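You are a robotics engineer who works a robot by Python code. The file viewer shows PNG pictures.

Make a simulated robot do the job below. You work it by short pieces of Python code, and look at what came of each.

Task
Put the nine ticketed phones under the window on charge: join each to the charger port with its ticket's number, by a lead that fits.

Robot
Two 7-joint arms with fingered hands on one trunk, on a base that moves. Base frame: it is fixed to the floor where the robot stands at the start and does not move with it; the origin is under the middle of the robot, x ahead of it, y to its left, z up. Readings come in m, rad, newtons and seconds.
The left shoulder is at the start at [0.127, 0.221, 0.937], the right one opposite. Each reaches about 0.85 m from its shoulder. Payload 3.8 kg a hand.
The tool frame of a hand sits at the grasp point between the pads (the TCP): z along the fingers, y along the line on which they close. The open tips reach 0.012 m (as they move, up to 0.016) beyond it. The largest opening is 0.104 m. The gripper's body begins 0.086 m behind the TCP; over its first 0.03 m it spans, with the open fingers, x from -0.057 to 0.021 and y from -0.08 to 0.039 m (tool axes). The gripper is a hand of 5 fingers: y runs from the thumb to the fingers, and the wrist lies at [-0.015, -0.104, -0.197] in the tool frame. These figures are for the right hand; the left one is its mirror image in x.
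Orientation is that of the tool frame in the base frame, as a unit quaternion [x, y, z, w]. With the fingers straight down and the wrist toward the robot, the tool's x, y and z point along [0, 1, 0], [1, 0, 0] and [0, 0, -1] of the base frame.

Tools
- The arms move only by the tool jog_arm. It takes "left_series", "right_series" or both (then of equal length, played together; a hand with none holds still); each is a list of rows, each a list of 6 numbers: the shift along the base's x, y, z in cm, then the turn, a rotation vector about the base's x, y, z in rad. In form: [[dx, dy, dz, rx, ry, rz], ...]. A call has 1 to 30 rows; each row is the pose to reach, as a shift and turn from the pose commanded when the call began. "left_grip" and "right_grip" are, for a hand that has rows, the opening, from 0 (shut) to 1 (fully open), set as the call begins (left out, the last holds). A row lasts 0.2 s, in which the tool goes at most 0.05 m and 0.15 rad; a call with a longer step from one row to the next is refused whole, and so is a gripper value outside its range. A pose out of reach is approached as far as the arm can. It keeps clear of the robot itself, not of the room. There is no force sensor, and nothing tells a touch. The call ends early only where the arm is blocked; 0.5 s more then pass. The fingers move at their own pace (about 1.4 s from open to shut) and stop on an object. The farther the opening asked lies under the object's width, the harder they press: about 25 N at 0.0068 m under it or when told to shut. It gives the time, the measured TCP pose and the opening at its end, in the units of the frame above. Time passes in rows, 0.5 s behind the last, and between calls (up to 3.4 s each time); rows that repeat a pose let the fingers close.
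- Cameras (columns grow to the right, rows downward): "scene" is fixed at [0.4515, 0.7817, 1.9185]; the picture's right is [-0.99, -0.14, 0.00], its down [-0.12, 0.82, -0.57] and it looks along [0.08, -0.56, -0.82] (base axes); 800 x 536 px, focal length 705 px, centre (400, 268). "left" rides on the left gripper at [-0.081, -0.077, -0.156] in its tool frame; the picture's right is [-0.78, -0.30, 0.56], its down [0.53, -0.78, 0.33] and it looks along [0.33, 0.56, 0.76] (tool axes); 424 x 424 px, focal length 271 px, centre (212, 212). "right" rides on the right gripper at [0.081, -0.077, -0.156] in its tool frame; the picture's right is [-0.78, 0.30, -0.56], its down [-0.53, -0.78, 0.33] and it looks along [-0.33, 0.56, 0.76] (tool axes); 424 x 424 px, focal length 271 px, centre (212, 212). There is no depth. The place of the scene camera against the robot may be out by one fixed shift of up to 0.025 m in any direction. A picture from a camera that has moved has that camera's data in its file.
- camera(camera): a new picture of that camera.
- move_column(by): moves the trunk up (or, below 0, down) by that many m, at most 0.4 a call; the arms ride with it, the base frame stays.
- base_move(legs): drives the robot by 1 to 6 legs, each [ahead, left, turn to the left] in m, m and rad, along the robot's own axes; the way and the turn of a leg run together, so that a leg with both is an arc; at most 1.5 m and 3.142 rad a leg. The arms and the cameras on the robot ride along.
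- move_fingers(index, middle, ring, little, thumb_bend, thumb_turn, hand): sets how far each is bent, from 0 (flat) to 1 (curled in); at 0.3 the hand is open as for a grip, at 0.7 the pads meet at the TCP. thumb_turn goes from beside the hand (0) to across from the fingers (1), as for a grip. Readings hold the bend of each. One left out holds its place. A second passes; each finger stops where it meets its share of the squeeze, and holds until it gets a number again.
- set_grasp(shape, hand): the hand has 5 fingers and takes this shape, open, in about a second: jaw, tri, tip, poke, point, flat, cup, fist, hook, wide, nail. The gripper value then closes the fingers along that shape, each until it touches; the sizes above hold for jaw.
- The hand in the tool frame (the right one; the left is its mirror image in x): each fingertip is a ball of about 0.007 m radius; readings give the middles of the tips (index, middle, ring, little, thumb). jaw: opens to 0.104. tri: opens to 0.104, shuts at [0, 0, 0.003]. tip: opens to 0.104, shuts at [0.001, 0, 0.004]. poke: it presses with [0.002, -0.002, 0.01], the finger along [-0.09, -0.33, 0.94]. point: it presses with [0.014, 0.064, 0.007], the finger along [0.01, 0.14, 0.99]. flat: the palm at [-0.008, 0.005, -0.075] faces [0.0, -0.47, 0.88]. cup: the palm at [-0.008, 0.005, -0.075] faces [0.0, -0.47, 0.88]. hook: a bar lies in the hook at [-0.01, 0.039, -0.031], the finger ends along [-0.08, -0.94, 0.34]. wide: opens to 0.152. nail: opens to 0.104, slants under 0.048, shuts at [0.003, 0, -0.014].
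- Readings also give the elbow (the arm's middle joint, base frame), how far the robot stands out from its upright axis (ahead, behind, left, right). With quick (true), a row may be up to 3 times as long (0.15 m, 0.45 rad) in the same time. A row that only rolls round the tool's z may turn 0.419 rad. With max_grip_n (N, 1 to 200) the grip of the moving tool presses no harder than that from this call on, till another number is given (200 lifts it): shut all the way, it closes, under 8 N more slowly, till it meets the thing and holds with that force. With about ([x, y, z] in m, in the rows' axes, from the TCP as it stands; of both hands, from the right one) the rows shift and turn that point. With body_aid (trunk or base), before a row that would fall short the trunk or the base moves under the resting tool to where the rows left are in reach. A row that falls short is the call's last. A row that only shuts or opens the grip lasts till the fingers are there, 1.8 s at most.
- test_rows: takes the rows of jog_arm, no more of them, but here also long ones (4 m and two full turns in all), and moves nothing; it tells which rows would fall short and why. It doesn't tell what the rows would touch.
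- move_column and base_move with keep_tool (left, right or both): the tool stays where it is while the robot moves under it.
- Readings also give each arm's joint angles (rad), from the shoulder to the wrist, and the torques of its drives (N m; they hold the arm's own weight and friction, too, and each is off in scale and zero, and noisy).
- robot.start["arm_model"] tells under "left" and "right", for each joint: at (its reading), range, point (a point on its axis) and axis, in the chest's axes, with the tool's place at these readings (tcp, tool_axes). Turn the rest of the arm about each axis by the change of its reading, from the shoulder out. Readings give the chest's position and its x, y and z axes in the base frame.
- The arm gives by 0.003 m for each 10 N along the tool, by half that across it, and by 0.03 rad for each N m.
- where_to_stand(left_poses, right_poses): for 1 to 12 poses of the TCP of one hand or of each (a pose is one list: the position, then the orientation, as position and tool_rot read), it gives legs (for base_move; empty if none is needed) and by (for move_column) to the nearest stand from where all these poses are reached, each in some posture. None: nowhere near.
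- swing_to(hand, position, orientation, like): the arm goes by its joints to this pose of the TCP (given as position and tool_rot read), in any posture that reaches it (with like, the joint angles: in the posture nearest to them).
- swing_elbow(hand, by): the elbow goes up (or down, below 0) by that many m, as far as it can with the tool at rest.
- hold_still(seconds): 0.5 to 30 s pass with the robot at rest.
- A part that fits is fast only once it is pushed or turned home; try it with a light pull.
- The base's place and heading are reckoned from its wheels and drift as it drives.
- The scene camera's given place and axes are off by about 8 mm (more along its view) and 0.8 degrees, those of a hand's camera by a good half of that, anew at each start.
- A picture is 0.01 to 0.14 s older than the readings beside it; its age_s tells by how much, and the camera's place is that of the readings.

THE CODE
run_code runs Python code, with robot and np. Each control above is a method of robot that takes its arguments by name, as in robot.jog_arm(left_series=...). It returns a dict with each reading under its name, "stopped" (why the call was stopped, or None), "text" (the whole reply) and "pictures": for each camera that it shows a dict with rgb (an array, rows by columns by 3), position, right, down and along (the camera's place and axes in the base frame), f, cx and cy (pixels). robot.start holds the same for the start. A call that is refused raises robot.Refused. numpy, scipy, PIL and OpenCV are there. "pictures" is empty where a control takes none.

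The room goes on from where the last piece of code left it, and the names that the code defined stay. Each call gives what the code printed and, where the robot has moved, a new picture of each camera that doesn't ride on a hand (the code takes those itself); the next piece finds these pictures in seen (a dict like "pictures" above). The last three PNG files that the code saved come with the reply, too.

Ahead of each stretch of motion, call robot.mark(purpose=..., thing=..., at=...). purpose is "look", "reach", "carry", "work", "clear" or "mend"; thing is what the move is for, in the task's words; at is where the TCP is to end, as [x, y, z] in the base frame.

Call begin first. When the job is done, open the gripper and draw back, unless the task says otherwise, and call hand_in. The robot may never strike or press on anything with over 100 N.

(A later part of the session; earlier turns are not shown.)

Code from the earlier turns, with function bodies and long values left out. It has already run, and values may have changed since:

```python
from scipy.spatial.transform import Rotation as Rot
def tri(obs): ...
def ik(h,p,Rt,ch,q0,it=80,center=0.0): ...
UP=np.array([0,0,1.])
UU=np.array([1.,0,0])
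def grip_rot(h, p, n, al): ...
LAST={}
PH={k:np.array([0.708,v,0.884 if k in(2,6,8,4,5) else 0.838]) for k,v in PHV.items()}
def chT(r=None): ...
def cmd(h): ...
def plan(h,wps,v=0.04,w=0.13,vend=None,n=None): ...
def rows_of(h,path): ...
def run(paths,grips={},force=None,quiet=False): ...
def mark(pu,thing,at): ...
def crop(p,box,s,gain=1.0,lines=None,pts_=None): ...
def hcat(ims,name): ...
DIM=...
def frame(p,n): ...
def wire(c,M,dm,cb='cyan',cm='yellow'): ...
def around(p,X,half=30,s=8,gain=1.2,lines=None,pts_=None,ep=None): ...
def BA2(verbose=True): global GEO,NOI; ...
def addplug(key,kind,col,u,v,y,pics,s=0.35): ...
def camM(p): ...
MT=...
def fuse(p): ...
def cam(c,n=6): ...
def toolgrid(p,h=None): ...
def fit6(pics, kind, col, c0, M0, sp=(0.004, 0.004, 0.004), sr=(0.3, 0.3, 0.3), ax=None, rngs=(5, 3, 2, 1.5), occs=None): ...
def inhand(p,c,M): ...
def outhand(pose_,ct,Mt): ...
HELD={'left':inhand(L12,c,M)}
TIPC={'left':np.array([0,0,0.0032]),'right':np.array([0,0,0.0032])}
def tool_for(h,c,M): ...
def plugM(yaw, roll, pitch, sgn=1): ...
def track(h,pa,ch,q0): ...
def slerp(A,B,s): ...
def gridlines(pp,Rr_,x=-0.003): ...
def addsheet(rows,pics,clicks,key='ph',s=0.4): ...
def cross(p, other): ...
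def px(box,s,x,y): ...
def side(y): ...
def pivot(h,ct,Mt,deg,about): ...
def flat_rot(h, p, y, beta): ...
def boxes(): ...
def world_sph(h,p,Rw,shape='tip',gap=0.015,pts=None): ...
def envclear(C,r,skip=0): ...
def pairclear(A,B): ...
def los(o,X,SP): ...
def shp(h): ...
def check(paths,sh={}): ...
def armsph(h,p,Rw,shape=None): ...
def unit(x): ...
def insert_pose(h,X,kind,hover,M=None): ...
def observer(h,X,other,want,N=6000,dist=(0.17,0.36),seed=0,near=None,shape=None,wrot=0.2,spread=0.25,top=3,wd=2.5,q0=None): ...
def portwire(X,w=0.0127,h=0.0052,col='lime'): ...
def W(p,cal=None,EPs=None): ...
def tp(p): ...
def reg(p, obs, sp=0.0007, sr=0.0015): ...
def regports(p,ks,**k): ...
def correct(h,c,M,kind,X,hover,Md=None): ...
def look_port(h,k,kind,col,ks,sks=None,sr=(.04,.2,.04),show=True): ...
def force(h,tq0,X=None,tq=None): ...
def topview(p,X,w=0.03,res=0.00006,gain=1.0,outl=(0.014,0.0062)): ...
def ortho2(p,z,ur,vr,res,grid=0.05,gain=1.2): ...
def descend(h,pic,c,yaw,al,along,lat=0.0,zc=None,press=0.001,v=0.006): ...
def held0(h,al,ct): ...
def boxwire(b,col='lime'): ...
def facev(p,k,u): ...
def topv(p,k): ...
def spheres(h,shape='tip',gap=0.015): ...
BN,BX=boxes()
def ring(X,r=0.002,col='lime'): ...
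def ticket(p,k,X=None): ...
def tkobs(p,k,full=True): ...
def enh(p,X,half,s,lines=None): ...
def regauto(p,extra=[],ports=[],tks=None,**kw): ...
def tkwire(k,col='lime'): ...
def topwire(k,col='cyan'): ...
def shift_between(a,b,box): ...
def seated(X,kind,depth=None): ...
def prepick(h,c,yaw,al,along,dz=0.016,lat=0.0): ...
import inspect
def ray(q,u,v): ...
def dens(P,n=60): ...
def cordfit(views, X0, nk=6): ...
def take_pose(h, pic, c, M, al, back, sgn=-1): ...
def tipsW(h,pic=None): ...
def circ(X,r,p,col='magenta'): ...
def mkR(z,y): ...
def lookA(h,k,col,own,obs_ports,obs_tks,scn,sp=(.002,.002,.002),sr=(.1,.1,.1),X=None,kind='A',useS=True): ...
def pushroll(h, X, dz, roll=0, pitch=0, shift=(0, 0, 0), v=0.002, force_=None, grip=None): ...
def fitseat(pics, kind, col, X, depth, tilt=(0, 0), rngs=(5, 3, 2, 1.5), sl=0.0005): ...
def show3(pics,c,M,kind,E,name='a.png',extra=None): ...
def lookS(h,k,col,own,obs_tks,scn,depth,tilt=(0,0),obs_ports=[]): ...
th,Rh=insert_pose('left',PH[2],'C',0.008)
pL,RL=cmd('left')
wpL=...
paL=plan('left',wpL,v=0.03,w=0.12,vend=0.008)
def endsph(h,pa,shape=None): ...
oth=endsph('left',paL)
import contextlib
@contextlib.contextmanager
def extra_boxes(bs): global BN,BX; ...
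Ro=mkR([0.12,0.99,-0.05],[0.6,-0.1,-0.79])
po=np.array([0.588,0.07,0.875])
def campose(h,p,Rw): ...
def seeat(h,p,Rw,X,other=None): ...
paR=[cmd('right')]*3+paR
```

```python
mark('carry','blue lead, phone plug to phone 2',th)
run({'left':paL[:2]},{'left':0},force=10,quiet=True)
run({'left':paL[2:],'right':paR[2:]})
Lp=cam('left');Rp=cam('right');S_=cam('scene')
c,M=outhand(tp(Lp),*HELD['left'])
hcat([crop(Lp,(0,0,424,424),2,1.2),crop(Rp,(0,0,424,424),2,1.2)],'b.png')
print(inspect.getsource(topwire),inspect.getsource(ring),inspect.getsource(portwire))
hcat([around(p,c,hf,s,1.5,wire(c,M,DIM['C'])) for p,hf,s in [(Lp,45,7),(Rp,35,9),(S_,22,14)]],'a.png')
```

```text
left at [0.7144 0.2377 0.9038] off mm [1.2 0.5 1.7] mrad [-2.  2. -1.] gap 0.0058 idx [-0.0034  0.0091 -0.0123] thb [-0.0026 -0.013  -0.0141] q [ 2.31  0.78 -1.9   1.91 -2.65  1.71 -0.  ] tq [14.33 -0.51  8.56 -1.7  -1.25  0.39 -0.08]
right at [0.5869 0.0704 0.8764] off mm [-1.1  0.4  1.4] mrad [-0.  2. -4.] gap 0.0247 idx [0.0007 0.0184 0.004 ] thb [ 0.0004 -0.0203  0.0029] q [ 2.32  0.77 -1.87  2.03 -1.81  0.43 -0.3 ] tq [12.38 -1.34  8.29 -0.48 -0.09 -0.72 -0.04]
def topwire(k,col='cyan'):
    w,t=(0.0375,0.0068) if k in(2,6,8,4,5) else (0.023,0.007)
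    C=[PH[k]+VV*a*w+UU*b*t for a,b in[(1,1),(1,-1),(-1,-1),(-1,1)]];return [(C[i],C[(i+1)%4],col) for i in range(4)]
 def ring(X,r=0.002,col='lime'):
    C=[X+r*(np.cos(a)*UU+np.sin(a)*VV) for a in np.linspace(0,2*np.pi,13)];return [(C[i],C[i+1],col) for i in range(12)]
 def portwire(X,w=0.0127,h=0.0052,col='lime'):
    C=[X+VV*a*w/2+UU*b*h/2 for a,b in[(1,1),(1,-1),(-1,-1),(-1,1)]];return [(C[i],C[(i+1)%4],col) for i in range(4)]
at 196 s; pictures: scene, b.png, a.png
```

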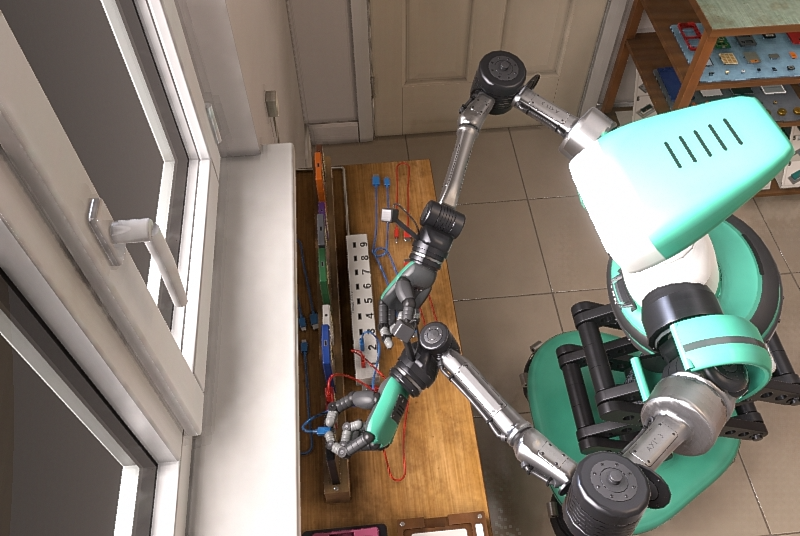

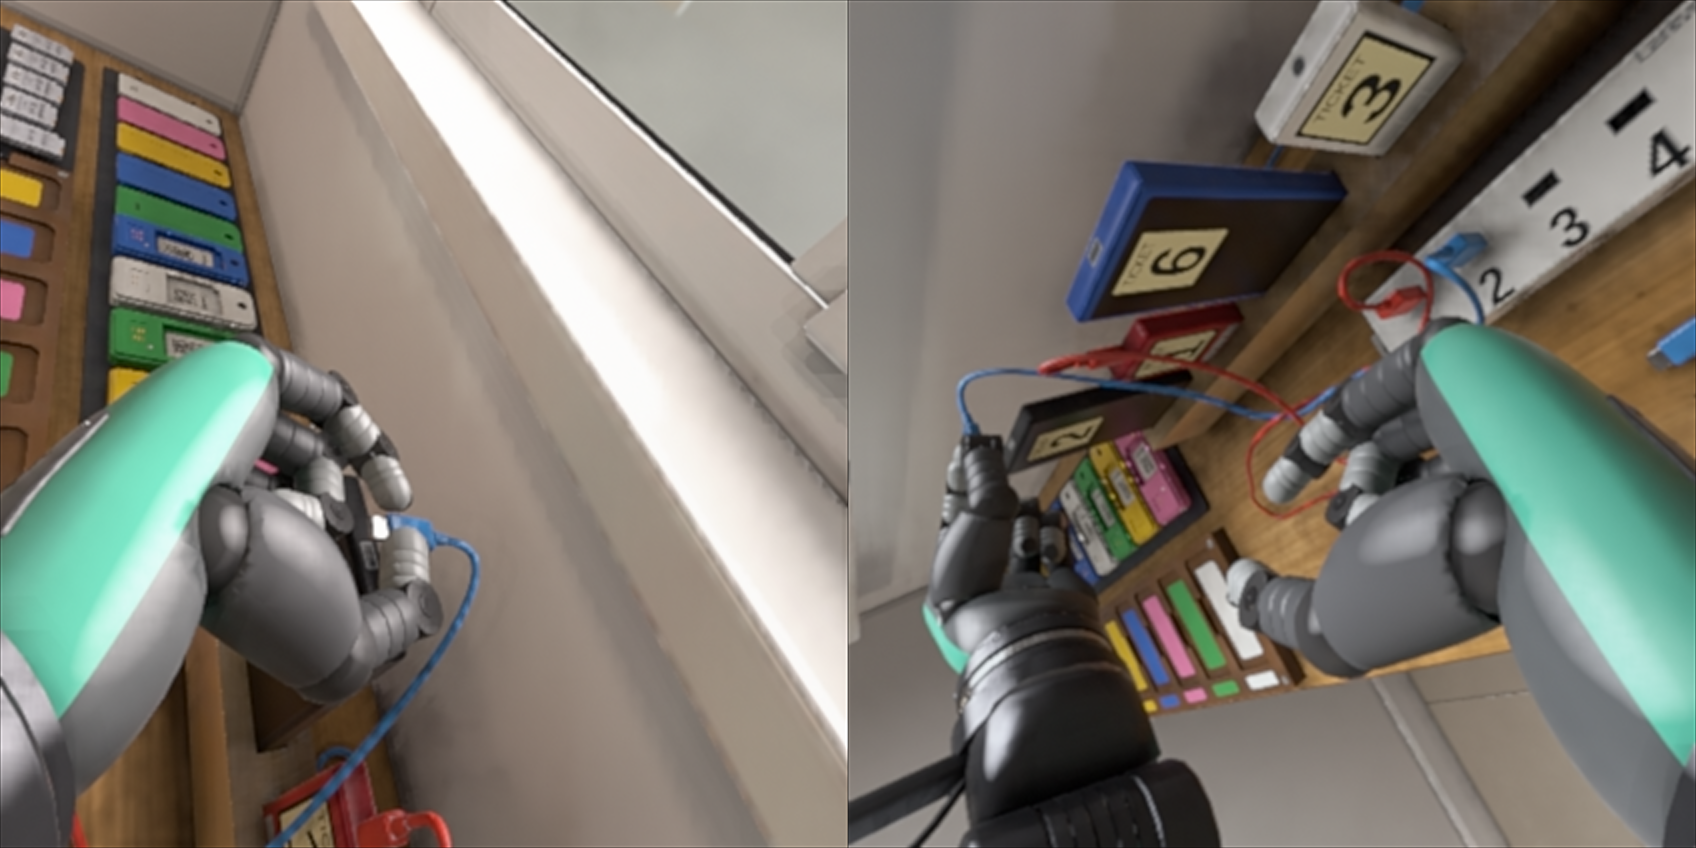

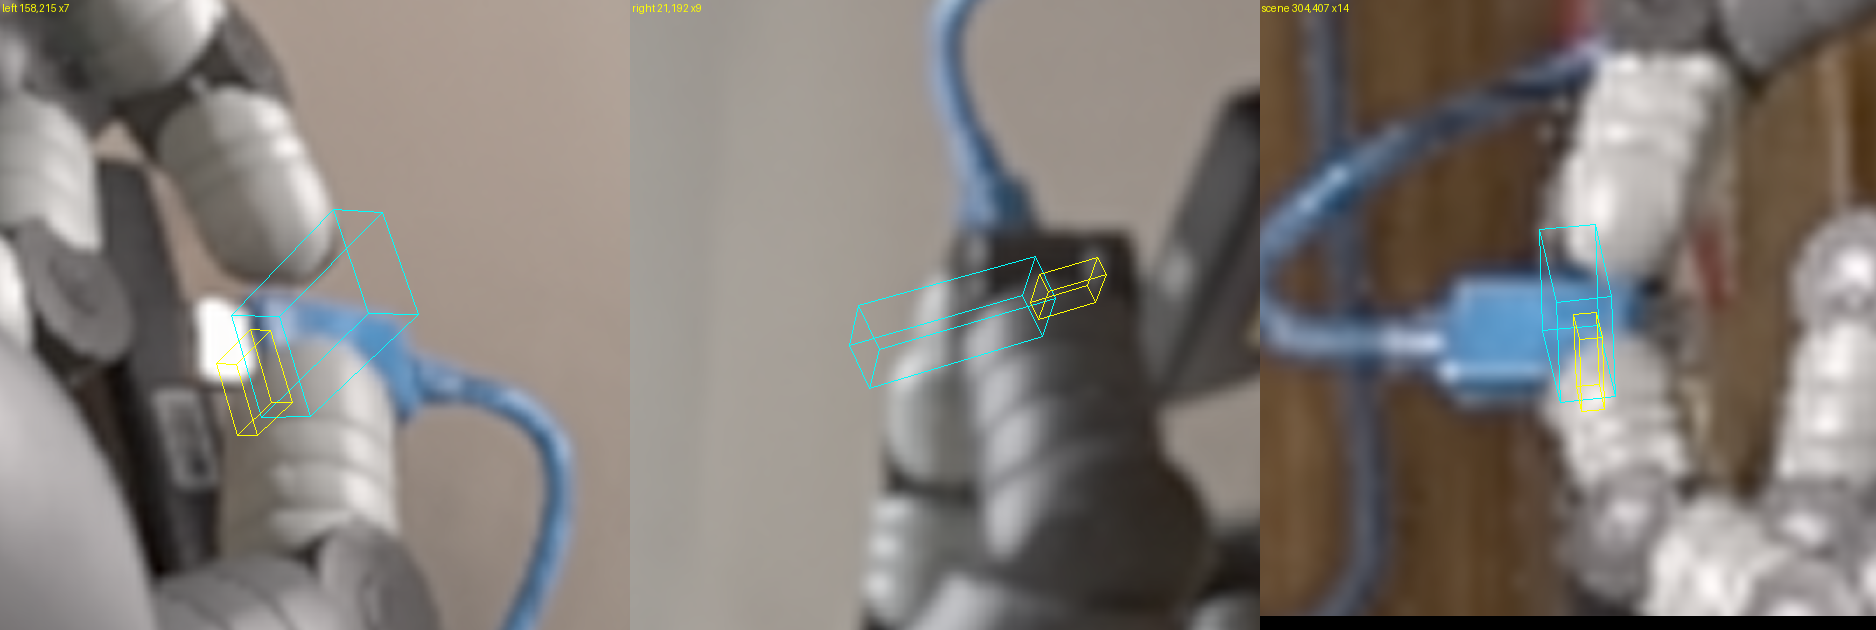

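```python
pm,Rm=tp(Lp)
c0,M0=outhand((pm,Rm),*held0('left',-70,(-0.006,-0.002,-0.002)))
c,M,E,x=fit6([Lp,S_,Rp],'C','blue',c0,M0,sp=(.005,.002,.005),sr=(.2,.4,.2),rngs=(7,5,3,2,1.5));ct,Mt=inhand(Lp,c,M);print(c,M,ct,Mt,np.degrees(np.arctan2(Mt[2,0],Mt[0,0])))
i_,t_=tipsW('left',Lp);print(M.T@(i_-c),M.T@(t_-c))
hcat([around(p,c,hf,s,1.5,wire(c,M,DIM['C'])+circ(i_,.007,p)+circ(t_,.007,p),None,e) for p,hf,s,e in [(Lp,35,9,E[0]),(Rp,35,9,E[2]),(S_,22,14,E[1])]],'a.png')
crop(S_,(290,320,420,460),8,1.3).save('b.png')
```

```text
[0.7123 0.2336 0.9037] [[-0.9611 -0.0341  0.2739]
 [-0.0265 -0.9764 -0.2145]
 [ 0.2748 -0.2134  0.9375]] [ 0.0004 -0.0033 -0.0028] [[ 0.0731  0.2126 -0.9744]
 [-0.0272 -0.9762 -0.215 ]
 [-0.997   0.0422 -0.0656]] -85.80642150096082
[ 0.0089 -0.0133  0.0017] [0.0113 0.0084 0.0058]
at 196 s; pictures: a.png, b.png
```

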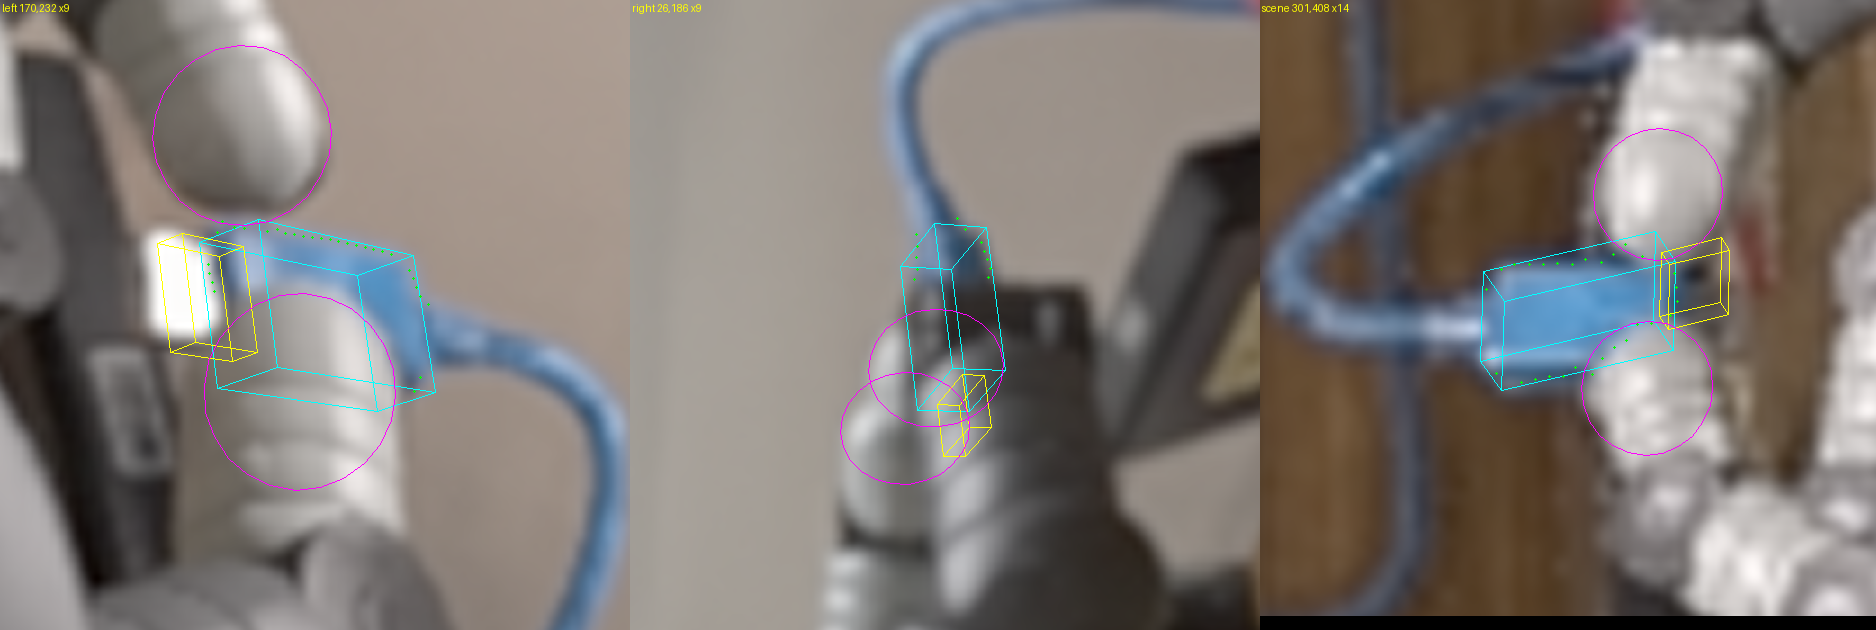

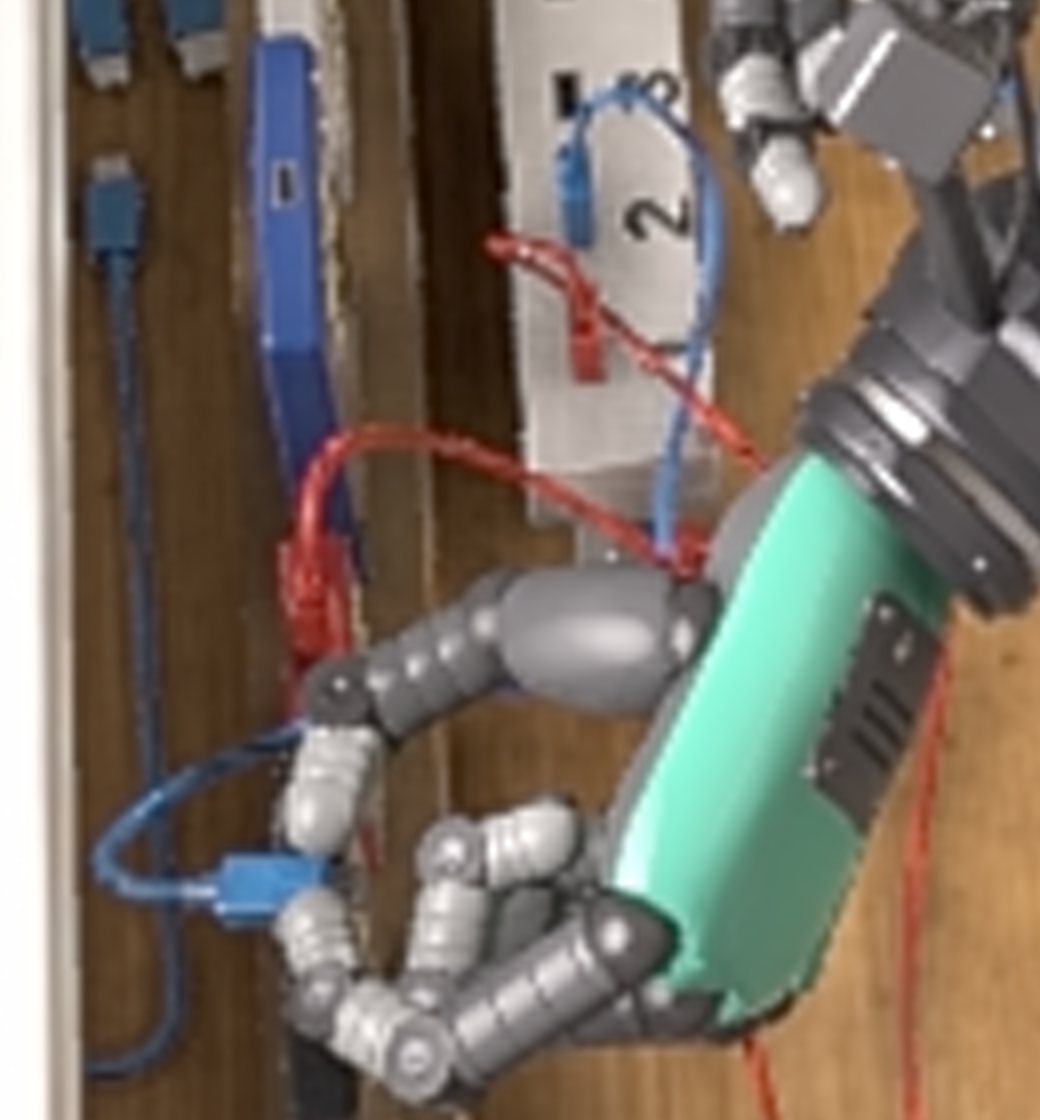

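```python
HELD['left']=(np.array([0,-0.0025,-0.003]),frame([0.05,0,-1],[-1,0,0]))
def pose_ok(h,p,Rw,shape,q0=None,ch=None):
    q,e,m,pts=ik(h,p,Rw,chT() if ch is None else ch,LAST[h+'_joint angles'] if q0 is None else q0,40,0.3);sp=world_sph(h,p,Rw,*shape,pts);return q,e,m,sp
pL,RL=cmd('left');pR,RR=cmd('right');Rins=grip_rot('right',-UP,-UU,32)
rng=np.random.default_rng(1);C_=[]
for i in range(6000):
    Rl=Rot.from_rotvec(rng.normal(0,0.9,3))*RL
    if Rl.apply([0,0,1])[2]>0.3: continue
    Mx=Rl.as_matrix()@HELD['left'][1]
    for sg in(1,-1):
        Rr_=grip_rot('right',Mx[:,0],sg*Mx[:,2],32)
        cost=(Rl*RL.inv()).magnitude()*1.3+(Rr_*RR.inv()).magnitude()*0.7+(Rins*Rr_.inv()).magnitude()
        C_.append((cost,sg,Rl,Rr_,Mx))
C_.sort(key=lambda t:t[0]);n=0
for cost,sg,Rl,Rr_,Mx in C_[:400]:
    for X in [np.array([0.60,0.15,0.93]),np.array([0.58,0.10,0.92])]:
        pl=X-Rl.apply(HELD['left'][0]);pr=X-0.005*Mx[:,0]-Rr_.apply(TIPC['right'])
        ql,el,ml,sl=pose_ok('left',pl,Rl,('nail',0.008));qr,er,mr,sr_=pose_ok('right',pr,Rr_,('tip',0.025))
        if max(el,er)<1e-3 and min(ml,mr)>0.1 and min(ql[5],qr[5])>0.25 and min(envclear(*sl)[0],envclear(*sr_)[0])>0.03 and pairclear((sl[0][5:],sl[1][5:]),sr_)>0.008 and pairclear(sl,(sr_[0][5:],sr_[1][5:]))>0.008:
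            print('%.2f'%cost,sg,X,'zL',np.round(Rl.apply([0,0,1]),2),'yL',np.round(Rl.apply([0,1,0]),2),'zR',np.round(Rr_.apply([0,0,1]),2),'turns',np.round(np.degrees([(Rl*RL.inv()).magnitude(),(Rr_*RR.inv()).magnitude(),(Rins*Rr_.inv()).magnitude()])),np.round(ql,1),np.round(qr,1));n+=1;break
    if n>7: break
```

```text
at 196 s; pictures: none, as the robot has not moved
```

```python
def diag(Rl,sg,X,al=32,ch=None):
    Mx=Rl.as_matrix()@HELD['left'][1];Rr_=grip_rot('right',Mx[:,0],sg*Mx[:,2],al)
    pl=X-Rl.apply(HELD['left'][0]);pr=X-0.005*Mx[:,0]-Rr_.apply(TIPC['right'])
    ql,el,ml,sl=pose_ok('left',pl,Rl,('nail',0.008));qr,er,mr,sr_=pose_ok('right',pr,Rr_,('tip',0.025))
    return dict(e=np.round([el,er],4),m=np.round([ml,mr],2),j6=np.round([ql[5],qr[5]],2),env=(envclear(*sl),envclear(*sr_)),pair=(pairclear((sl[0][5:],sl[1][5:]),sr_),pairclear(sl,(sr_[0][5:],sr_[1][5:]))),zL=np.round(Rl.apply([0,0,1]),2),yL=np.round(Rl.apply([0,1,0]),2),zR=np.round(Rr_.apply([0,0,1]),2),ql=np.round(ql,1),qr=np.round(qr,1))
for cost,sg,Rl,Rr_,Mx in C_[:200:25]: print('%.2f'%cost,sg,diag(Rl,sg,np.array([0.58,0.10,0.92])))
for z,y in [([0.2,-1,0],[0,0,-1]),([0.3,-1,0],[0.6,0.2,-0.8]),([0,-1,0.2],[0.7,0,-0.7])]:
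    for sg in (1,-1): print(sg,diag(mkR(z,y),sg,np.array([0.58,0.10,0.92])))
```

```text
3.17 1 {'e': array([0.0017, 0.1508]), 'm': array([0., 0.]), 'j6': array([2.01, 2.01]), 'env': ((0.0722, 25, 'table'), (0.0753, 26, 'wall')), 'pair': (0.0103, 0.0167), 'zL': array([ 0.96, -0.05,  0.29]), 'yL': array([-0.01,  0.98,  0.18]), 'zR': array([-0.21,  0.18, -0.96]), 'ql': array([ 2.8, -0.2, -2.6,  2.1, -2.1,  2. ,  1.2]), 'qr': array([ 2.5, -0.3, -2. ,  0.4, -1.1,  2. , -0.9])}
3.26 1 {'e': array([0.   , 0.197]), 'm': array([0.02, 0.  ]), 'j6': array([1.98, 2.01]), 'env': ((0.12, 25, 'table'), (0.042, 26, 'sill')), 'pair': (0.0103, 0.0167), 'zL': array([ 0.99, -0.02,  0.14]), 'yL': array([ 0.02,  1.  , -0.02]), 'zR': array([-0.36, -0.01, -0.93]), 'ql': array([ 2.8,  0. , -2.4,  2.1, -2.2,  2. ,  1.1]), 'qr': array([ 2.5, -0.3, -2.1,  0.4, -1.1,  2. , -1. ])}
3.30 1 {'e': array([0.0923, 0.    ]), 'm': array([0.  , 0.16]), 'j6': array([2.01, 1.85]), 'env': ((0.0359, 25, 'table'), (0.0835, 26, 'wall')), 'pair': (0.0103, 0.0167), 'zL': array([ 0.95, -0.15,  0.29]), 'yL': array([-0.05,  0.81,  0.58]), 'zR': array([-0.18,  0.56, -0.81]), 'ql': array([ 2.8, -0.4, -2.6,  2.1, -2.2,  2. ,  1. ]), 'qr': array([ 2.5, -0.1, -1.7,  0.8, -1. ,  1.9, -0.8])}
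3.35 1 {'e': array([0.   , 0.161]), 'm': array([0.  , 0.04]), 'j6': array([2.01, 1.97]), 'env': ((0.1264, 3, 'ph6'), (0.019, 26, 'sill')), 'pair': (0.0103, 0.014), 'zL': array([ 0.98,  0.16, -0.11]), 'yL': array([-0.12,  0.95,  0.3 ]), 'zR': array([-0.61,  0.17, -0.77]), 'ql': array([ 2.8, -0. , -2.3,  2.1, -2. ,  2. ,  0.7]), 'qr': array([ 2.5, -0.2, -2. ,  0.4, -0.9,  2. , -1.2])}
3.41 1 {'e': array([0.    , 0.1801]), 'm': array([0.  , 0.03]), 'j6': array([2.01, 1.98]), 'env': ((0.1253, 4, 'ph6'), (0.0098, 26, 'sill')), 'pair': (0.0073, 0.0073), 'zL': array([ 0.96,  0.24, -0.15]), 'yL': array([-0.2 ,  0.95,  0.23]), 'zR': array([-0.64,  0.05, -0.77]), 'ql': array([ 2.8, -0. , -2.3,  2. , -1.9,  2. ,  0.7]), 'qr': array([ 2.5, -0.2, -2. ,  0.4, -1. ,  2. , -1.3])}
3.45 1 {'e': array([0.    , 0.1836]), 'm': array([0.08, 0.03]), 'j6': array([1.92, 1.98]), 'env': ((0.1169, 25, 'table'), (0.0414, 26, 'wall')), 'pair': (0.0103, 0.0167), 'zL': array([ 0.92, -0.36,  0.18]), 'yL': array([0.36, 0.93, 0.04]), 'zR': array([-0.28,  0.15, -0.95]), 'ql': array([ 2.7,  0.3, -2.5,  2.4, -2.8,  1.9,  1. ]), 'qr': array([ 2.5, -0.2, -2. ,  0.4, -0.9,  2. , -0.5])}
3.51 1 {'e': array([0.    , 0.1173]), 'm': array([0.05, 0.05]), 'j6': array([1.96, 1.95]), 'env': ((0.1274, 0, 'ph6'), (0.0197, 26, 'wall')), 'pair': (0.0103, 0.0167), 'zL': array([ 0.97, -0.22, -0.13]), 'yL': array([0.26, 0.86, 0.44]), 'zR': array([-0.48,  0.51, -0.71]), 'ql': array([ 2.7,  0.3, -2.4,  2.4, -2.7,  2. ,  0.4]), 'qr': array([ 2.4, -0.2, -1.9,  0.4, -0.7,  2. , -0.8])}
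3.56 1 {'e': array([0.    , 0.1388]), 'm': array([0.03, 0.07]), 'j6': array([1.98, 1.94]), 'env': ((0.1281, 3, 'ph6'), (0.0044, 26, 'sill')), 'pair': (0.0103, 0.0114), 'zL': array([ 0.97, -0.02, -0.22]), 'yL': array([0.12, 0.88, 0.46]), 'zR': array([-0.64,  0.43, -0.64]), 'ql': array([ 2.8,  0.2, -2.3,  2.3, -2.3,  2. ,  0.4]), 'qr': array([ 2.4, -0.2, -1.9,  0.4, -0.7,  1.9, -1. ])}
1 {'e': array([0.    , 0.1061]), 'm': array([0.63, 0.  ]), 'j6': array([ 1.06, -1.86]), 'env': ((0.0921, 26, 'sill'), (-0.0314, 23, 'ph6')), 'pair': (0.0103, 0.0167), 'zL': array([ 0.2 , -0.98, -0.  ]), 'yL': array([ 0., -0., -1.]), 'zR': array([-0.95,  0.31, -0.  ]), 'ql': array([ 2. ,  1.2, -1.3,  1.9, -0.9,  1.1, -0.7]), 'qr': array([ 1.7, -0.1, -1.3,  0.5, -2.9, -1.9, -1.2])}
-1 {'e': array([0., 0.]), 'm': array([0.63, 0.43]), 'j6': array([1.06, 1.  ]), 'env': ((0.0921, 26, 'sill'), (0.1111, 0, 'ph6')), 'pair': (0.005, 0.005), 'zL': array([ 0.2 , -0.98, -0.  ]), 'yL': array([ 0., -0., -1.]), 'zR': array([0.69, 0.72, 0.  ]), 'ql': array([ 2. ,  1.2, -1.3,  1.9, -0.9,  1.1, -0.7]), 'qr': array([ 2.1,  0.6, -1.4,  2.1, -2. ,  1. ,  0.9])}
1 {'e': array([0.    , 0.1826]), 'm': array([0.3 , 0.14]), 'j6': array([0.61, 1.87]), 'env': ((0.0973, 2, 'ph6'), (-0.052, 25, 'wall')), 'pair': (0.0103, 0.0167), 'zL': array([ 0.29, -0.96,  0.  ]), 'yL': array([ 0.59,  0.18, -0.78]), 'zR': array([-0.8 ,  0.27, -0.54]), 'ql': array([ 2. ,  1.3, -1.4,  2.2, -1.6,  0.6, -0.7]), 'qr': array([ 2.1, -0.1, -1.6,  0.4, -0. ,  1.9,  1.1])}
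-1 {'e': array([0.    , 0.0092]), 'm': array([0.3, 0. ]), 'j6': array([0.61, 0.8 ]), 'env': ((0.0973, 2, 'ph6'), (0.0902, 30, 'table')), 'pair': (0.005, 0.005), 'zL': array([ 0.29, -0.96,  0.  ]), 'yL': array([ 0.59,  0.18, -0.78]), 'zR': array([0.45, 0.73, 0.51]), 'ql': array([ 2. ,  1.3, -1.4,  2.2, -1.6,  0.6, -0.7]), 'qr': array([ 1. ,  0.4, -0.8,  2.2, -2.9,  0.8,  0.1])}
1 {'e': array([0.    , 0.0886]), 'm': array([0.48, 0.  ]), 'j6': array([0.48, 2.01]), 'env': ((0.0798, 2, 'ph6'), (-0.0432, 25, 'sill')), 'pair': (0.0103, 0.0167), 'zL': array([ 0.  , -0.98,  0.2 ]), 'yL': array([ 0.71, -0.14, -0.69]), 'zR': array([-0.61,  0.36, -0.71]), 'ql': array([ 1.9,  1.3, -1.4,  2. , -0.7,  0.5, -1.8]), 'qr': array([ 2.1, -0.2, -1.7,  0.2, -0. ,  2. ,  1.3])}
-1 {'e': array([0.    , 0.0718]), 'm': array([0.48, 0.  ]), 'j6': array([0.48, 1.23]), 'env': ((0.0798, 2, 'ph6'), (0.0972, 1, 'ph6')), 'pair': (0.005, 0.005), 'zL': array([ 0.  , -0.98,  0.2 ]), 'yL': array([ 0.71, -0.14, -0.69]), 'zR': array([0.57, 0.68, 0.46]), 'ql': array([ 1.9,  1.3, -1.4,  2. , -0.7,  0.5, -1.8]), 'qr': array([ 2.7,  0.2, -2.3,  2.2, -2.9,  1.2,  1.8])}
at 196 s; pictures: none, as the robot has not moved
```

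```python
Rl=mkR([0.25,-0.97,0.0],[0.22,0.06,-0.97]);X=np.array([0.595,0.135,0.92]);print(diag(Rl,-1,X))
Mx=Rl.as_matrix()@HELD['left'][1];Rr_=grip_rot('right',Mx[:,0],-Mx[:,2],32)
pl=X-Rl.apply(HELD['left'][0]);pr=X-0.005*Mx[:,0]-Rr_.apply(TIPC['right'])
wpL=[(pL+[-0.025,-0.002,0.012],slerp(RL,Rl,0.08)),(np.array([0.635,0.195,0.925]),slerp(RL,Rl,0.55)),(pl,Rl)]
paL=plan('left',wpL,v=0.02,w=0.1)
pw_=pr+Rr_.apply([0,0,-0.065])
paR=plan('right',[(np.array([0.565,0.05,0.89]),slerp(RR,Rr_,0.5)),(pw_,Rr_)],v=0.02,w=0.08,n=len(paL)-3);paR=[(pR,RR)]*3+paR
check({'left':paL,'right':paR})
r=robot.test_rows(left_series=rows_of('left',paL),right_series=rows_of('right',paR));print(r['text'][:200])
```

```text
{'e': array([0., 0.]), 'm': array([0.57, 0.46]), 'j6': array([0.94, 0.91]), 'env': ((0.0935, 2, 'ph2'), (0.0945, 0, 'ph6')), 'pair': (0.005, 0.005), 'zL': array([ 0.25, -0.97,  0.  ]), 'yL': array([ 0.22,  0.06, -0.97]), 'zR': array([0.63, 0.75, 0.19]), 'ql': array([ 2. ,  1.3, -1.4,  1.9, -1. ,  0.9, -0.9]), 'qr': array([ 2. ,  0.5, -1.4,  2. , -2.4,  0.9,  0.9])}
left n 18 err 0.0000 margin 0.25 |j6| 0.97 body ((0.0171, 6, 'ph2'), 0) fingers ((0.0234, 0, 'ph2'), 0) q [ 1.85  1.26 -1.2   1.94 -1.07  0.97 -0.85]
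right n 18 err 0.0000 margin 0.22 |j6| 0.46 body ((0.0922, 5, 'ph3'), 0) fingers ((0.0801, 2, 'ph6'), 0) q [ 1.75  0.69 -1.27  2.29 -2.44  1.02  0.78]
between (0.0522, 17)
every row is in reach
left fingertips at the last pose, as now bent (base frame): [[0.548, 0.279, 0.91], [0.515, 0.31, 0.919], [0.497, 0.309, 0.917], [0.484, 0.308, 0.915], [0.543, 0.277, 0.931]]
righ
at 196 s; pictures: scene
```

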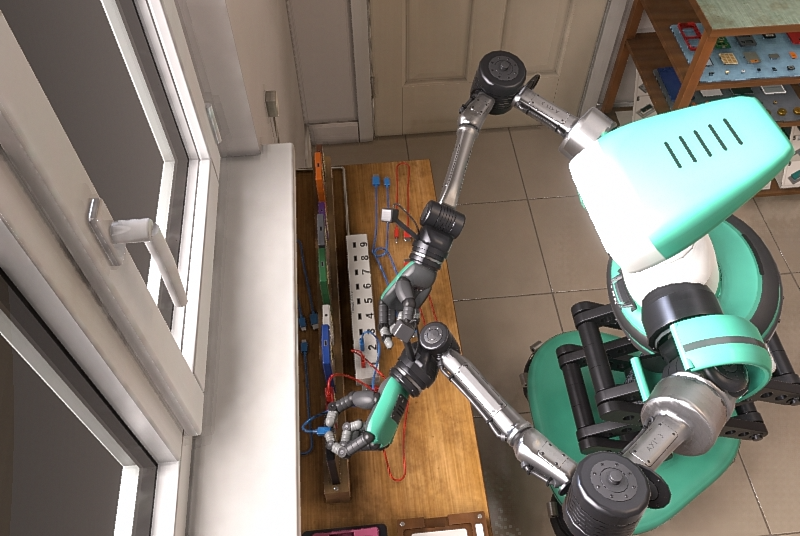

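```python
mark('mend','blue lead, phone plug: hand it to the right hand for a firm upright hold',pl)
run({'left':paL,'right':paR},{'right':0.3})
Lp=cam('left');Rp=cam('right');S_=cam('scene')
c,M=outhand(tp(Lp),*HELD['left'])
hcat([crop(Lp,(0,0,424,424),2,1.2),crop(Rp,(0,0,424,424),2,1.2)],'b.png')
hcat([around(p,c,hf,s,1.5,wire(c,M,DIM['C'])) for p,hf,s in [(Lp,45,7),(Rp,45,7),(S_,22,14)]],'a.png')
```

```text
left at [0.5975 0.1323 0.9188] off mm [1.2 0.  1.2] mrad [-0. -4.  1.] gap 0.0055 idx [-0.0034  0.0091 -0.0123] thb [-0.0026 -0.013  -0.0141] q [ 2.15  1.28 -1.53  1.94 -0.97  0.9  -0.89] tq [10.43 -1.62  9.19 -1.19  0.28 -0.88  0.02]
right at [0.5507 0.0791 0.9088] off mm [-2.7  0.2  1.5] mrad [-4.  1. -0.] gap 0.0317 idx [0.0002 0.0222 0.0041] thb [-0.0001 -0.0243  0.0025] q [ 2.08  0.73 -1.55  2.29 -2.41  0.89  0.98] tq [11.12 -1.39  7.69  0.4  -0.56 -0.32 -0.01]
at 201 s; pictures: scene, b.png, a.png
```

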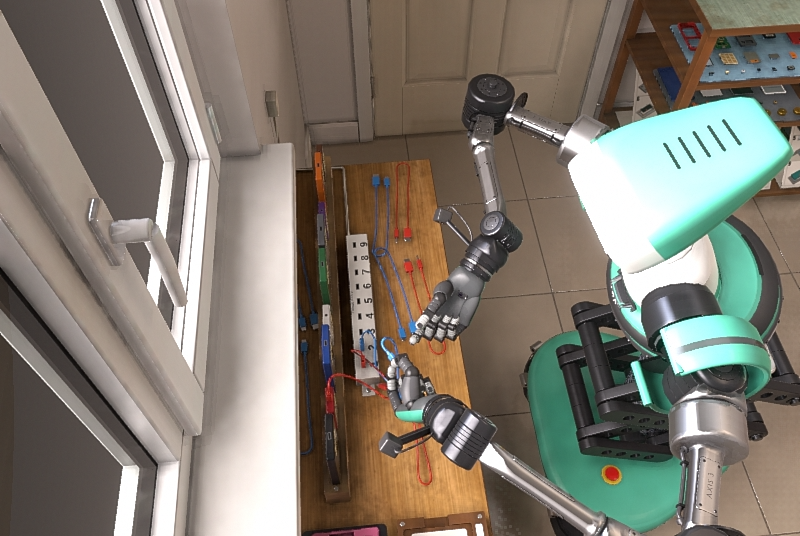

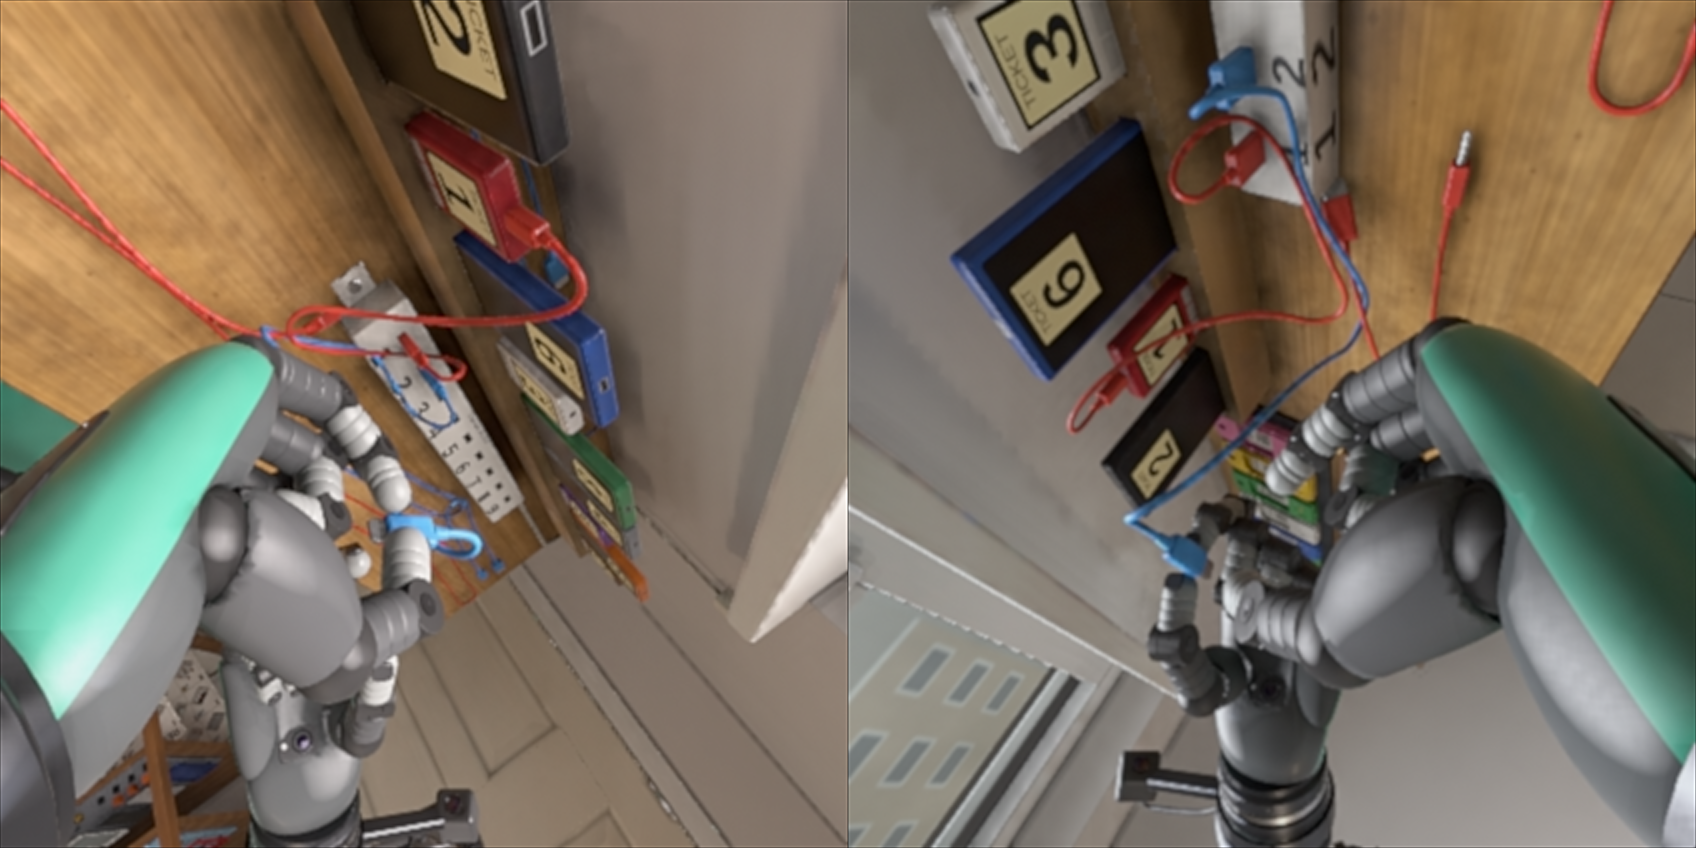

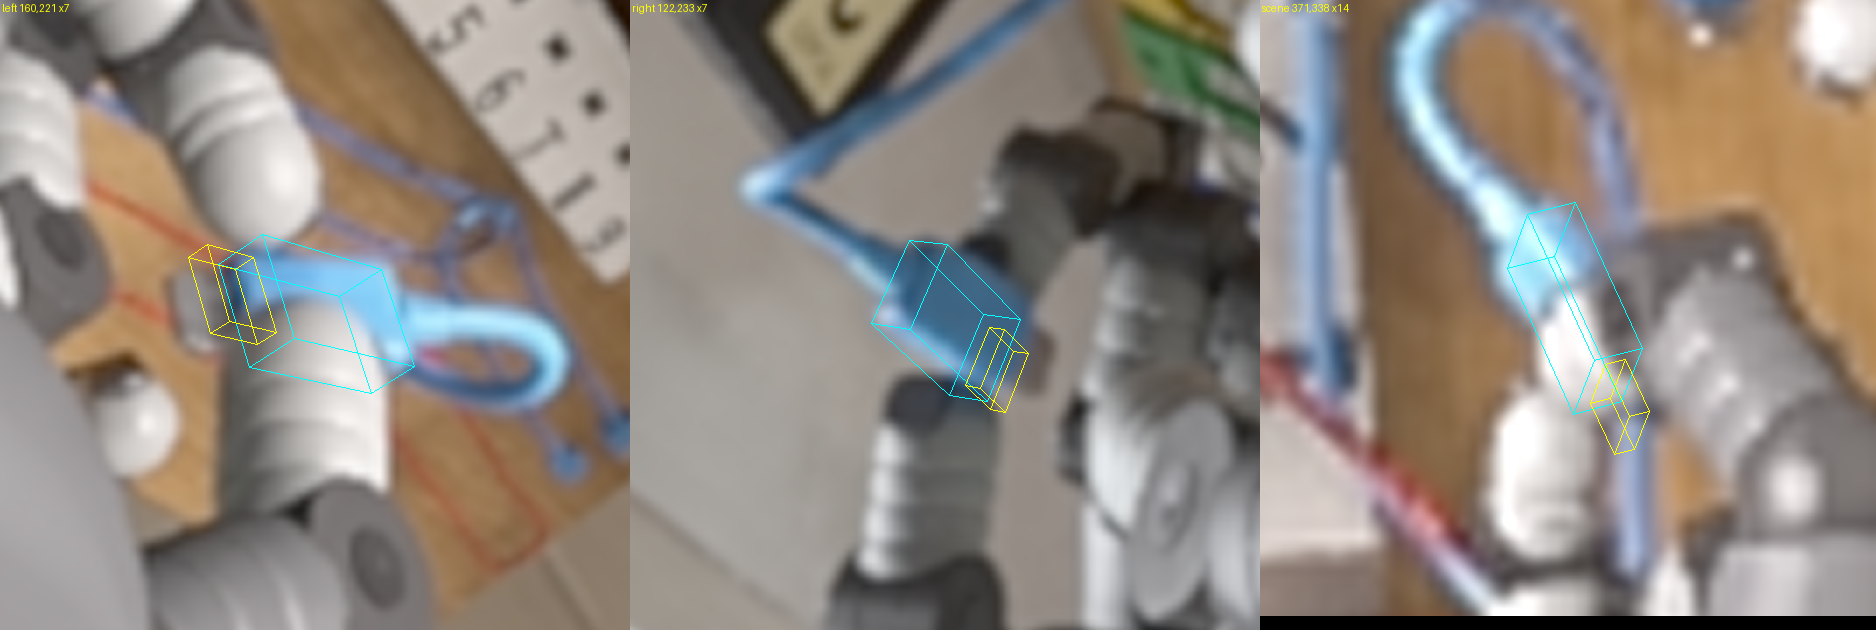

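```python
c,M,E,x=fit6([Lp,Rp,S_],'C','blue',c,M,sp=(.004,.003,.004),sr=(.2,.3,.2),rngs=(5,3,2,1.5));ct,Mt=inhand(Lp,c,M);print(c,M,ct,np.degrees(np.arctan2(Mt[2,0],Mt[0,0])))
i_,t_=tipsW('left',Lp);print(M.T@(i_-c),M.T@(t_-c))
nail=tri([(W(Rp),122+(915-630)/7,233+405/7),(W(S_),371+(1620-1260)/14,338+305/14)]);print('nail',nail)
r0=c-M[:,0]*0.011
PR=(np.array([(1165,543),(1130,520),(1160,500),(1230,450),(1290,388),(1345,350),(1365,320)])-[848,0])/2
PS=np.array([(1520,230),(1440,140),(1420,60),(1480,5),(1560,50),(1610,140),(1625,230),(1632,500)])/14+[371-1260/14,338]
PL=np.array([(410,320),(500,318),(555,345),(520,395),(440,385)])/7+[160,221]
Cd=cordfit([(Lp,PL),(Rp,PR),(S_,PS)],[r0,r0-M[:,0]*0.022,r0+[0.008,-0.03,-0.025],r0+[0.0,-0.015,-0.05],r0+[0,0.01,-0.08],r0+[0,0.03,-0.12],r0+[0,0.03,-0.16]])
RR2=grip_rot('right',M[:,0],-M[:,2],32);t=c-0.006*M[:,0]-RR2.apply(TIPC['right'])
print('rot diff',np.degrees((RR2*cmd('right')[1].inv()).as_rotvec()))
print(np.round(RR2.inv().apply(Cd[:80:5]-t)*1e3));print('R now',np.round(RR2.inv().apply(cmd('right')[0]-t)*1e3))
hcat([around(p,c,hf,s,1.5,wire(c,M,DIM['C'])+[(Cd[i],Cd[i+1],'yellow') for i in range(119)],None,e) for p,hf,s,e in [(Lp,45,7,E[0]),(Rp,45,7,E[1]),(S_,22,14,E[2])]],'a.png')
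```

```text
[0.5956 0.1333 0.9203] [[-0.5542 -0.3515  0.7545]
 [ 0.8154 -0.047   0.5771]
 [-0.1674  0.935   0.3127]] [ 0.0013 -0.0015 -0.0023] -68.72361959170328
[ 0.0084 -0.0107  0.007 ] [0.0085 0.0113 0.0091]
nail (array([0.5931, 0.1394, 0.9314]), [array([2.4, 1.1]), array([-1.4, -0.5])])
cord rms 1.1134994544770642
rot diff [-5.825  -8.6686 17.3941]
[[  4.  -0.   1.]
 [ 10.  -3. -11.]
 [ 15.  -4. -18.]
 [ 19.  -4. -20.]
 [ 21.  -3. -19.]
 [ 22.  -1. -18.]
 [ 22.   1. -16.]
 [ 21.   3. -15.]
 [ 18.   6. -17.]
 [ 14.   8. -22.]
 [  8.  10. -29.]
 [  3.  15. -35.]
 [ -3.  22. -40.]
 [ -9.  33. -41.]
 [-15.  45. -39.]
 [-21.  59. -36.]]
R now [-25.  -5. -61.]
at 201 s; pictures: a.png
```

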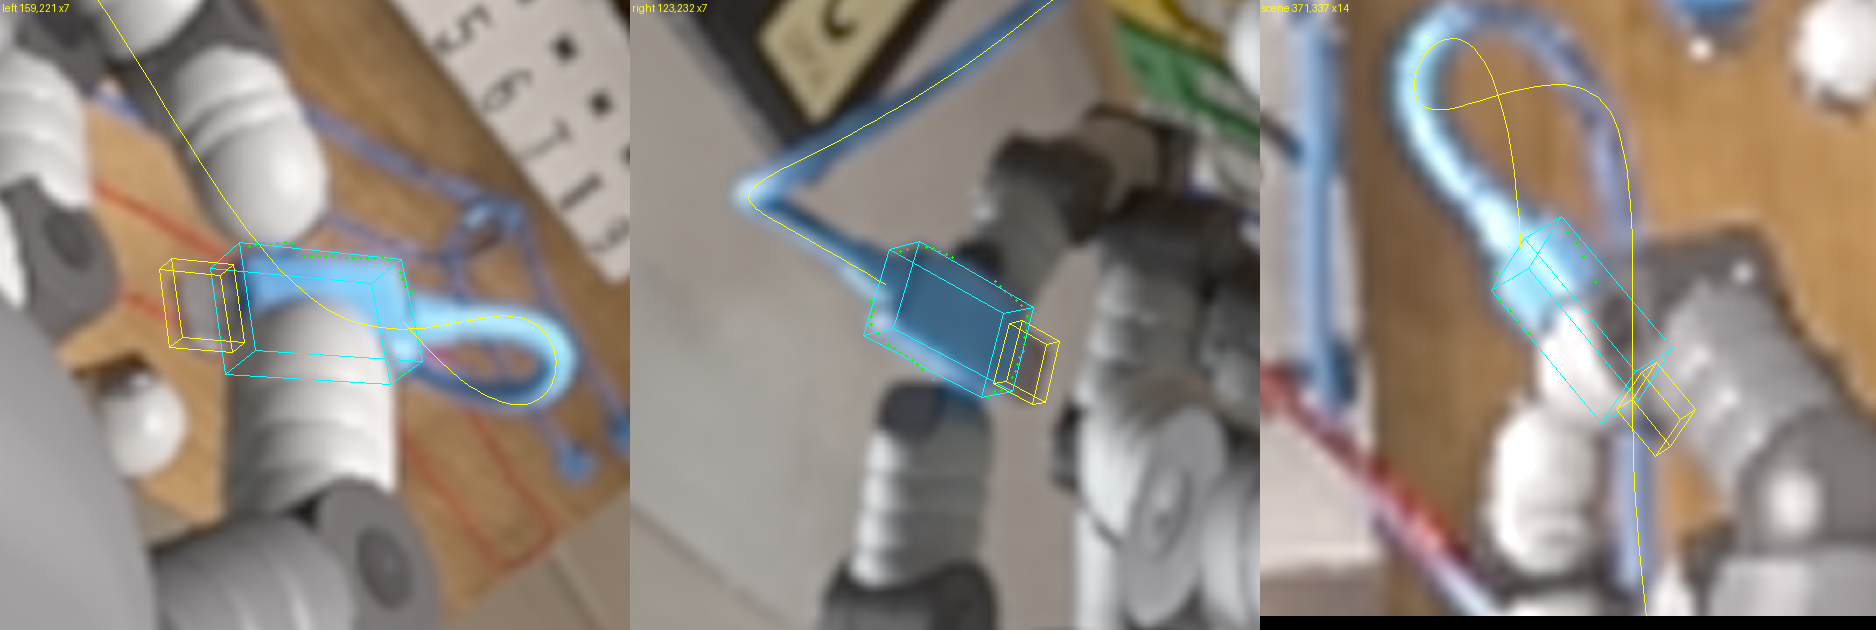

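```python
def match(pA,PA,pB,PB,n=14,nb=300):
    qa,qb=W(pA),W(pB);B=dens(PB,nb);RB=np.array([ray(qb,*b)[1] for b in B]);ob=qb['position'];out=[]
    for a in dens(PA,n):
        oa,da=ray(qa,*a);nn=np.cross(da,RB);nn/=np.linalg.norm(nn,axis=1)[:,None];d=nn@(ob-oa)
        js=[j for j in range(nb-1) if d[j]*d[j+1]<=0] or [int(np.abs(d).argmin())]
        out.append([(tri([(qa,*a),(qb,*B[j])])[0],j,d[j]) for j in js])
    return out
PR2=np.array([(745,190),(800,160),(900,100),(1050,5)])/7+[123-630/7,232];PR2=np.vstack([PR2,(np.array([(1230,450),(1290,388),(1345,350)])-[848,0])/2])
PS2=np.array([(1420,60),(1480,8),(1560,50),(1610,140),(1625,230),(1632,420),(1635,580)])/14+[371-1260/14,337]
for o in match(Rp,PR2[:6],S_,PS2,14):
    print([ (np.round(X,3),np.round(RR2.inv().apply(X-t)*1e3),j,round(d*1e3,1)) for X,j,d in o])
```

```text
[(array([0.611, 0.101, 0.925]), array([ 22.,  -1., -17.]), 0, np.float64(1.0))]
[(array([0.604, 0.093, 0.922]), array([ 18.,  -0., -27.]), 29, np.float64(-0.0))]
[(array([0.6  , 0.092, 0.917]), array([ 14.,   3., -31.]), 44, np.float64(-0.2))]
[(array([0.597, 0.091, 0.912]), array([ 10.,   7., -34.]), 56, np.float64(-0.1))]
[(array([0.594, 0.091, 0.906]), array([  6.,  11., -36.]), 68, np.float64(-0.2))]
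[(array([0.591, 0.091, 0.9  ]), array([  1.,  15., -37.]), 84, np.float64(-0.1))]
[(array([0.589, 0.092, 0.894]), array([ -3.,  20., -38.]), 99, np.float64(-0.1))]
[(array([0.588, 0.093, 0.888]), array([ -6.,  26., -39.]), 113, np.float64(-0.1))]
[(array([0.587, 0.094, 0.88 ]), array([ -9.,  33., -39.]), 129, np.float64(-0.0))]
[(array([0.587, 0.096, 0.873]), array([-13.,  40., -39.]), 147, np.float64(-0.0))]
[(array([0.587, 0.098, 0.864]), array([-17.,  48., -39.]), 169, np.float64(-0.1))]
[(array([0.587, 0.102, 0.855]), array([-21.,  57., -37.]), 194, np.float64(-0.0))]
[(array([0.587, 0.105, 0.845]), array([-25.,  66., -36.]), 219, np.float64(-0.1))]
[(array([0.587, 0.108, 0.835]), array([-29.,  75., -35.]), 245, np.float64(-0.1))]
at 201 s; pictures: none, as the robot has not moved
```

```python
Cd=np.array([r0,r0-M[:,0]*0.012]+[o[0][0] for o in match(Rp,PR2[:6],S_,PS2,30)])
ql,el,ml,sl=pose_ok('left',*cmd('left'),('nail',0.006))
for al in(-10,-5,0,5,10,15,20):
    G=grip_rot('right',M[:,0],-M[:,2],al);t=c-0.006*M[:,0]-G.apply(TIPC['right'])
    qr,er,mr,sr_=pose_ok('right',t,G,('tip',0.022))
    A=spheres('right','tip',0.022);A=np.vstack([A,(A[2]+A[5])/2,(A[1]+A[2])/2]);Ct=G.inv().apply(Cd[3:]-t)
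    dmin=[(np.linalg.norm(Ct[:,None]-(A[None,:,:3]+[0,0,dz]),axis=2)-A[None,:,3]-0.0018).min() for dz in(0,-0.01,-0.02,-0.03,-0.04,-0.05)]
    print(al,'ik %.4f m %.2f'%(er,mr),np.round(qr,1),'pair',pairclear((sl[0][5:],sl[1][5:]),sr_),pairclear(sl,(sr_[0][5:],sr_[1][5:])),'env',envclear(*sr_),'cord',np.round(np.array(dmin)*1e3))
```

```text
-10 ik 0.0000 m 0.14 [ 2.2  0.3 -1.7  2.  -2.7  1.3  1.5] pair -0.0118 -0.0118 env (0.0902, 0, 'ph6') cord [ 5.  5.  8. 11. 15. 19.]
-5 ik 0.0000 m 0.12 [ 2.1  0.3 -1.7  2.1 -2.7  1.2  1.4] pair -0.0086 -0.0086 env (0.0902, 0, 'ph6') cord [ 2.  2.  4.  7. 12. 16.]
0 ik 0.0000 m 0.12 [ 2.1  0.4 -1.6  2.1 -2.7  1.1  1.3] pair -0.0042 -0.0042 env (0.0903, 0, 'ph6') cord [ 0. -2.  1.  4.  9. 13.]
5 ik 0.0000 m 0.15 [ 2.   0.5 -1.5  2.1 -2.7  1.1  1.1] pair 0.0005 0.0005 env (0.0903, 0, 'ph6') cord [-2. -5. -3.  0.  6.  9.]
10 ik 0.0000 m 0.21 [ 2.   0.5 -1.5  2.1 -2.6  1.   1. ] pair 0.004 0.004 env (0.0904, 0, 'ph6') cord [-3. -8. -6. -3.  4.  6.]
15 ik 0.0000 m 0.30 [ 1.9  0.5 -1.4  2.1 -2.6  0.9  0.8] pair 0.0075 0.0075 env (0.0895, 1, 'ph6') cord [-3. -8. -8. -6.  1.  3.]
20 ik 0.0000 m 0.41 [ 1.9  0.6 -1.4  2.1 -2.5  0.8  0.7] pair 0.0109 0.0109 env (0.0884, 1, 'ph6') cord [-1. -5. -6. -7. -2.  1.]
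at 201 s; pictures: none, as the robot has not moved
```

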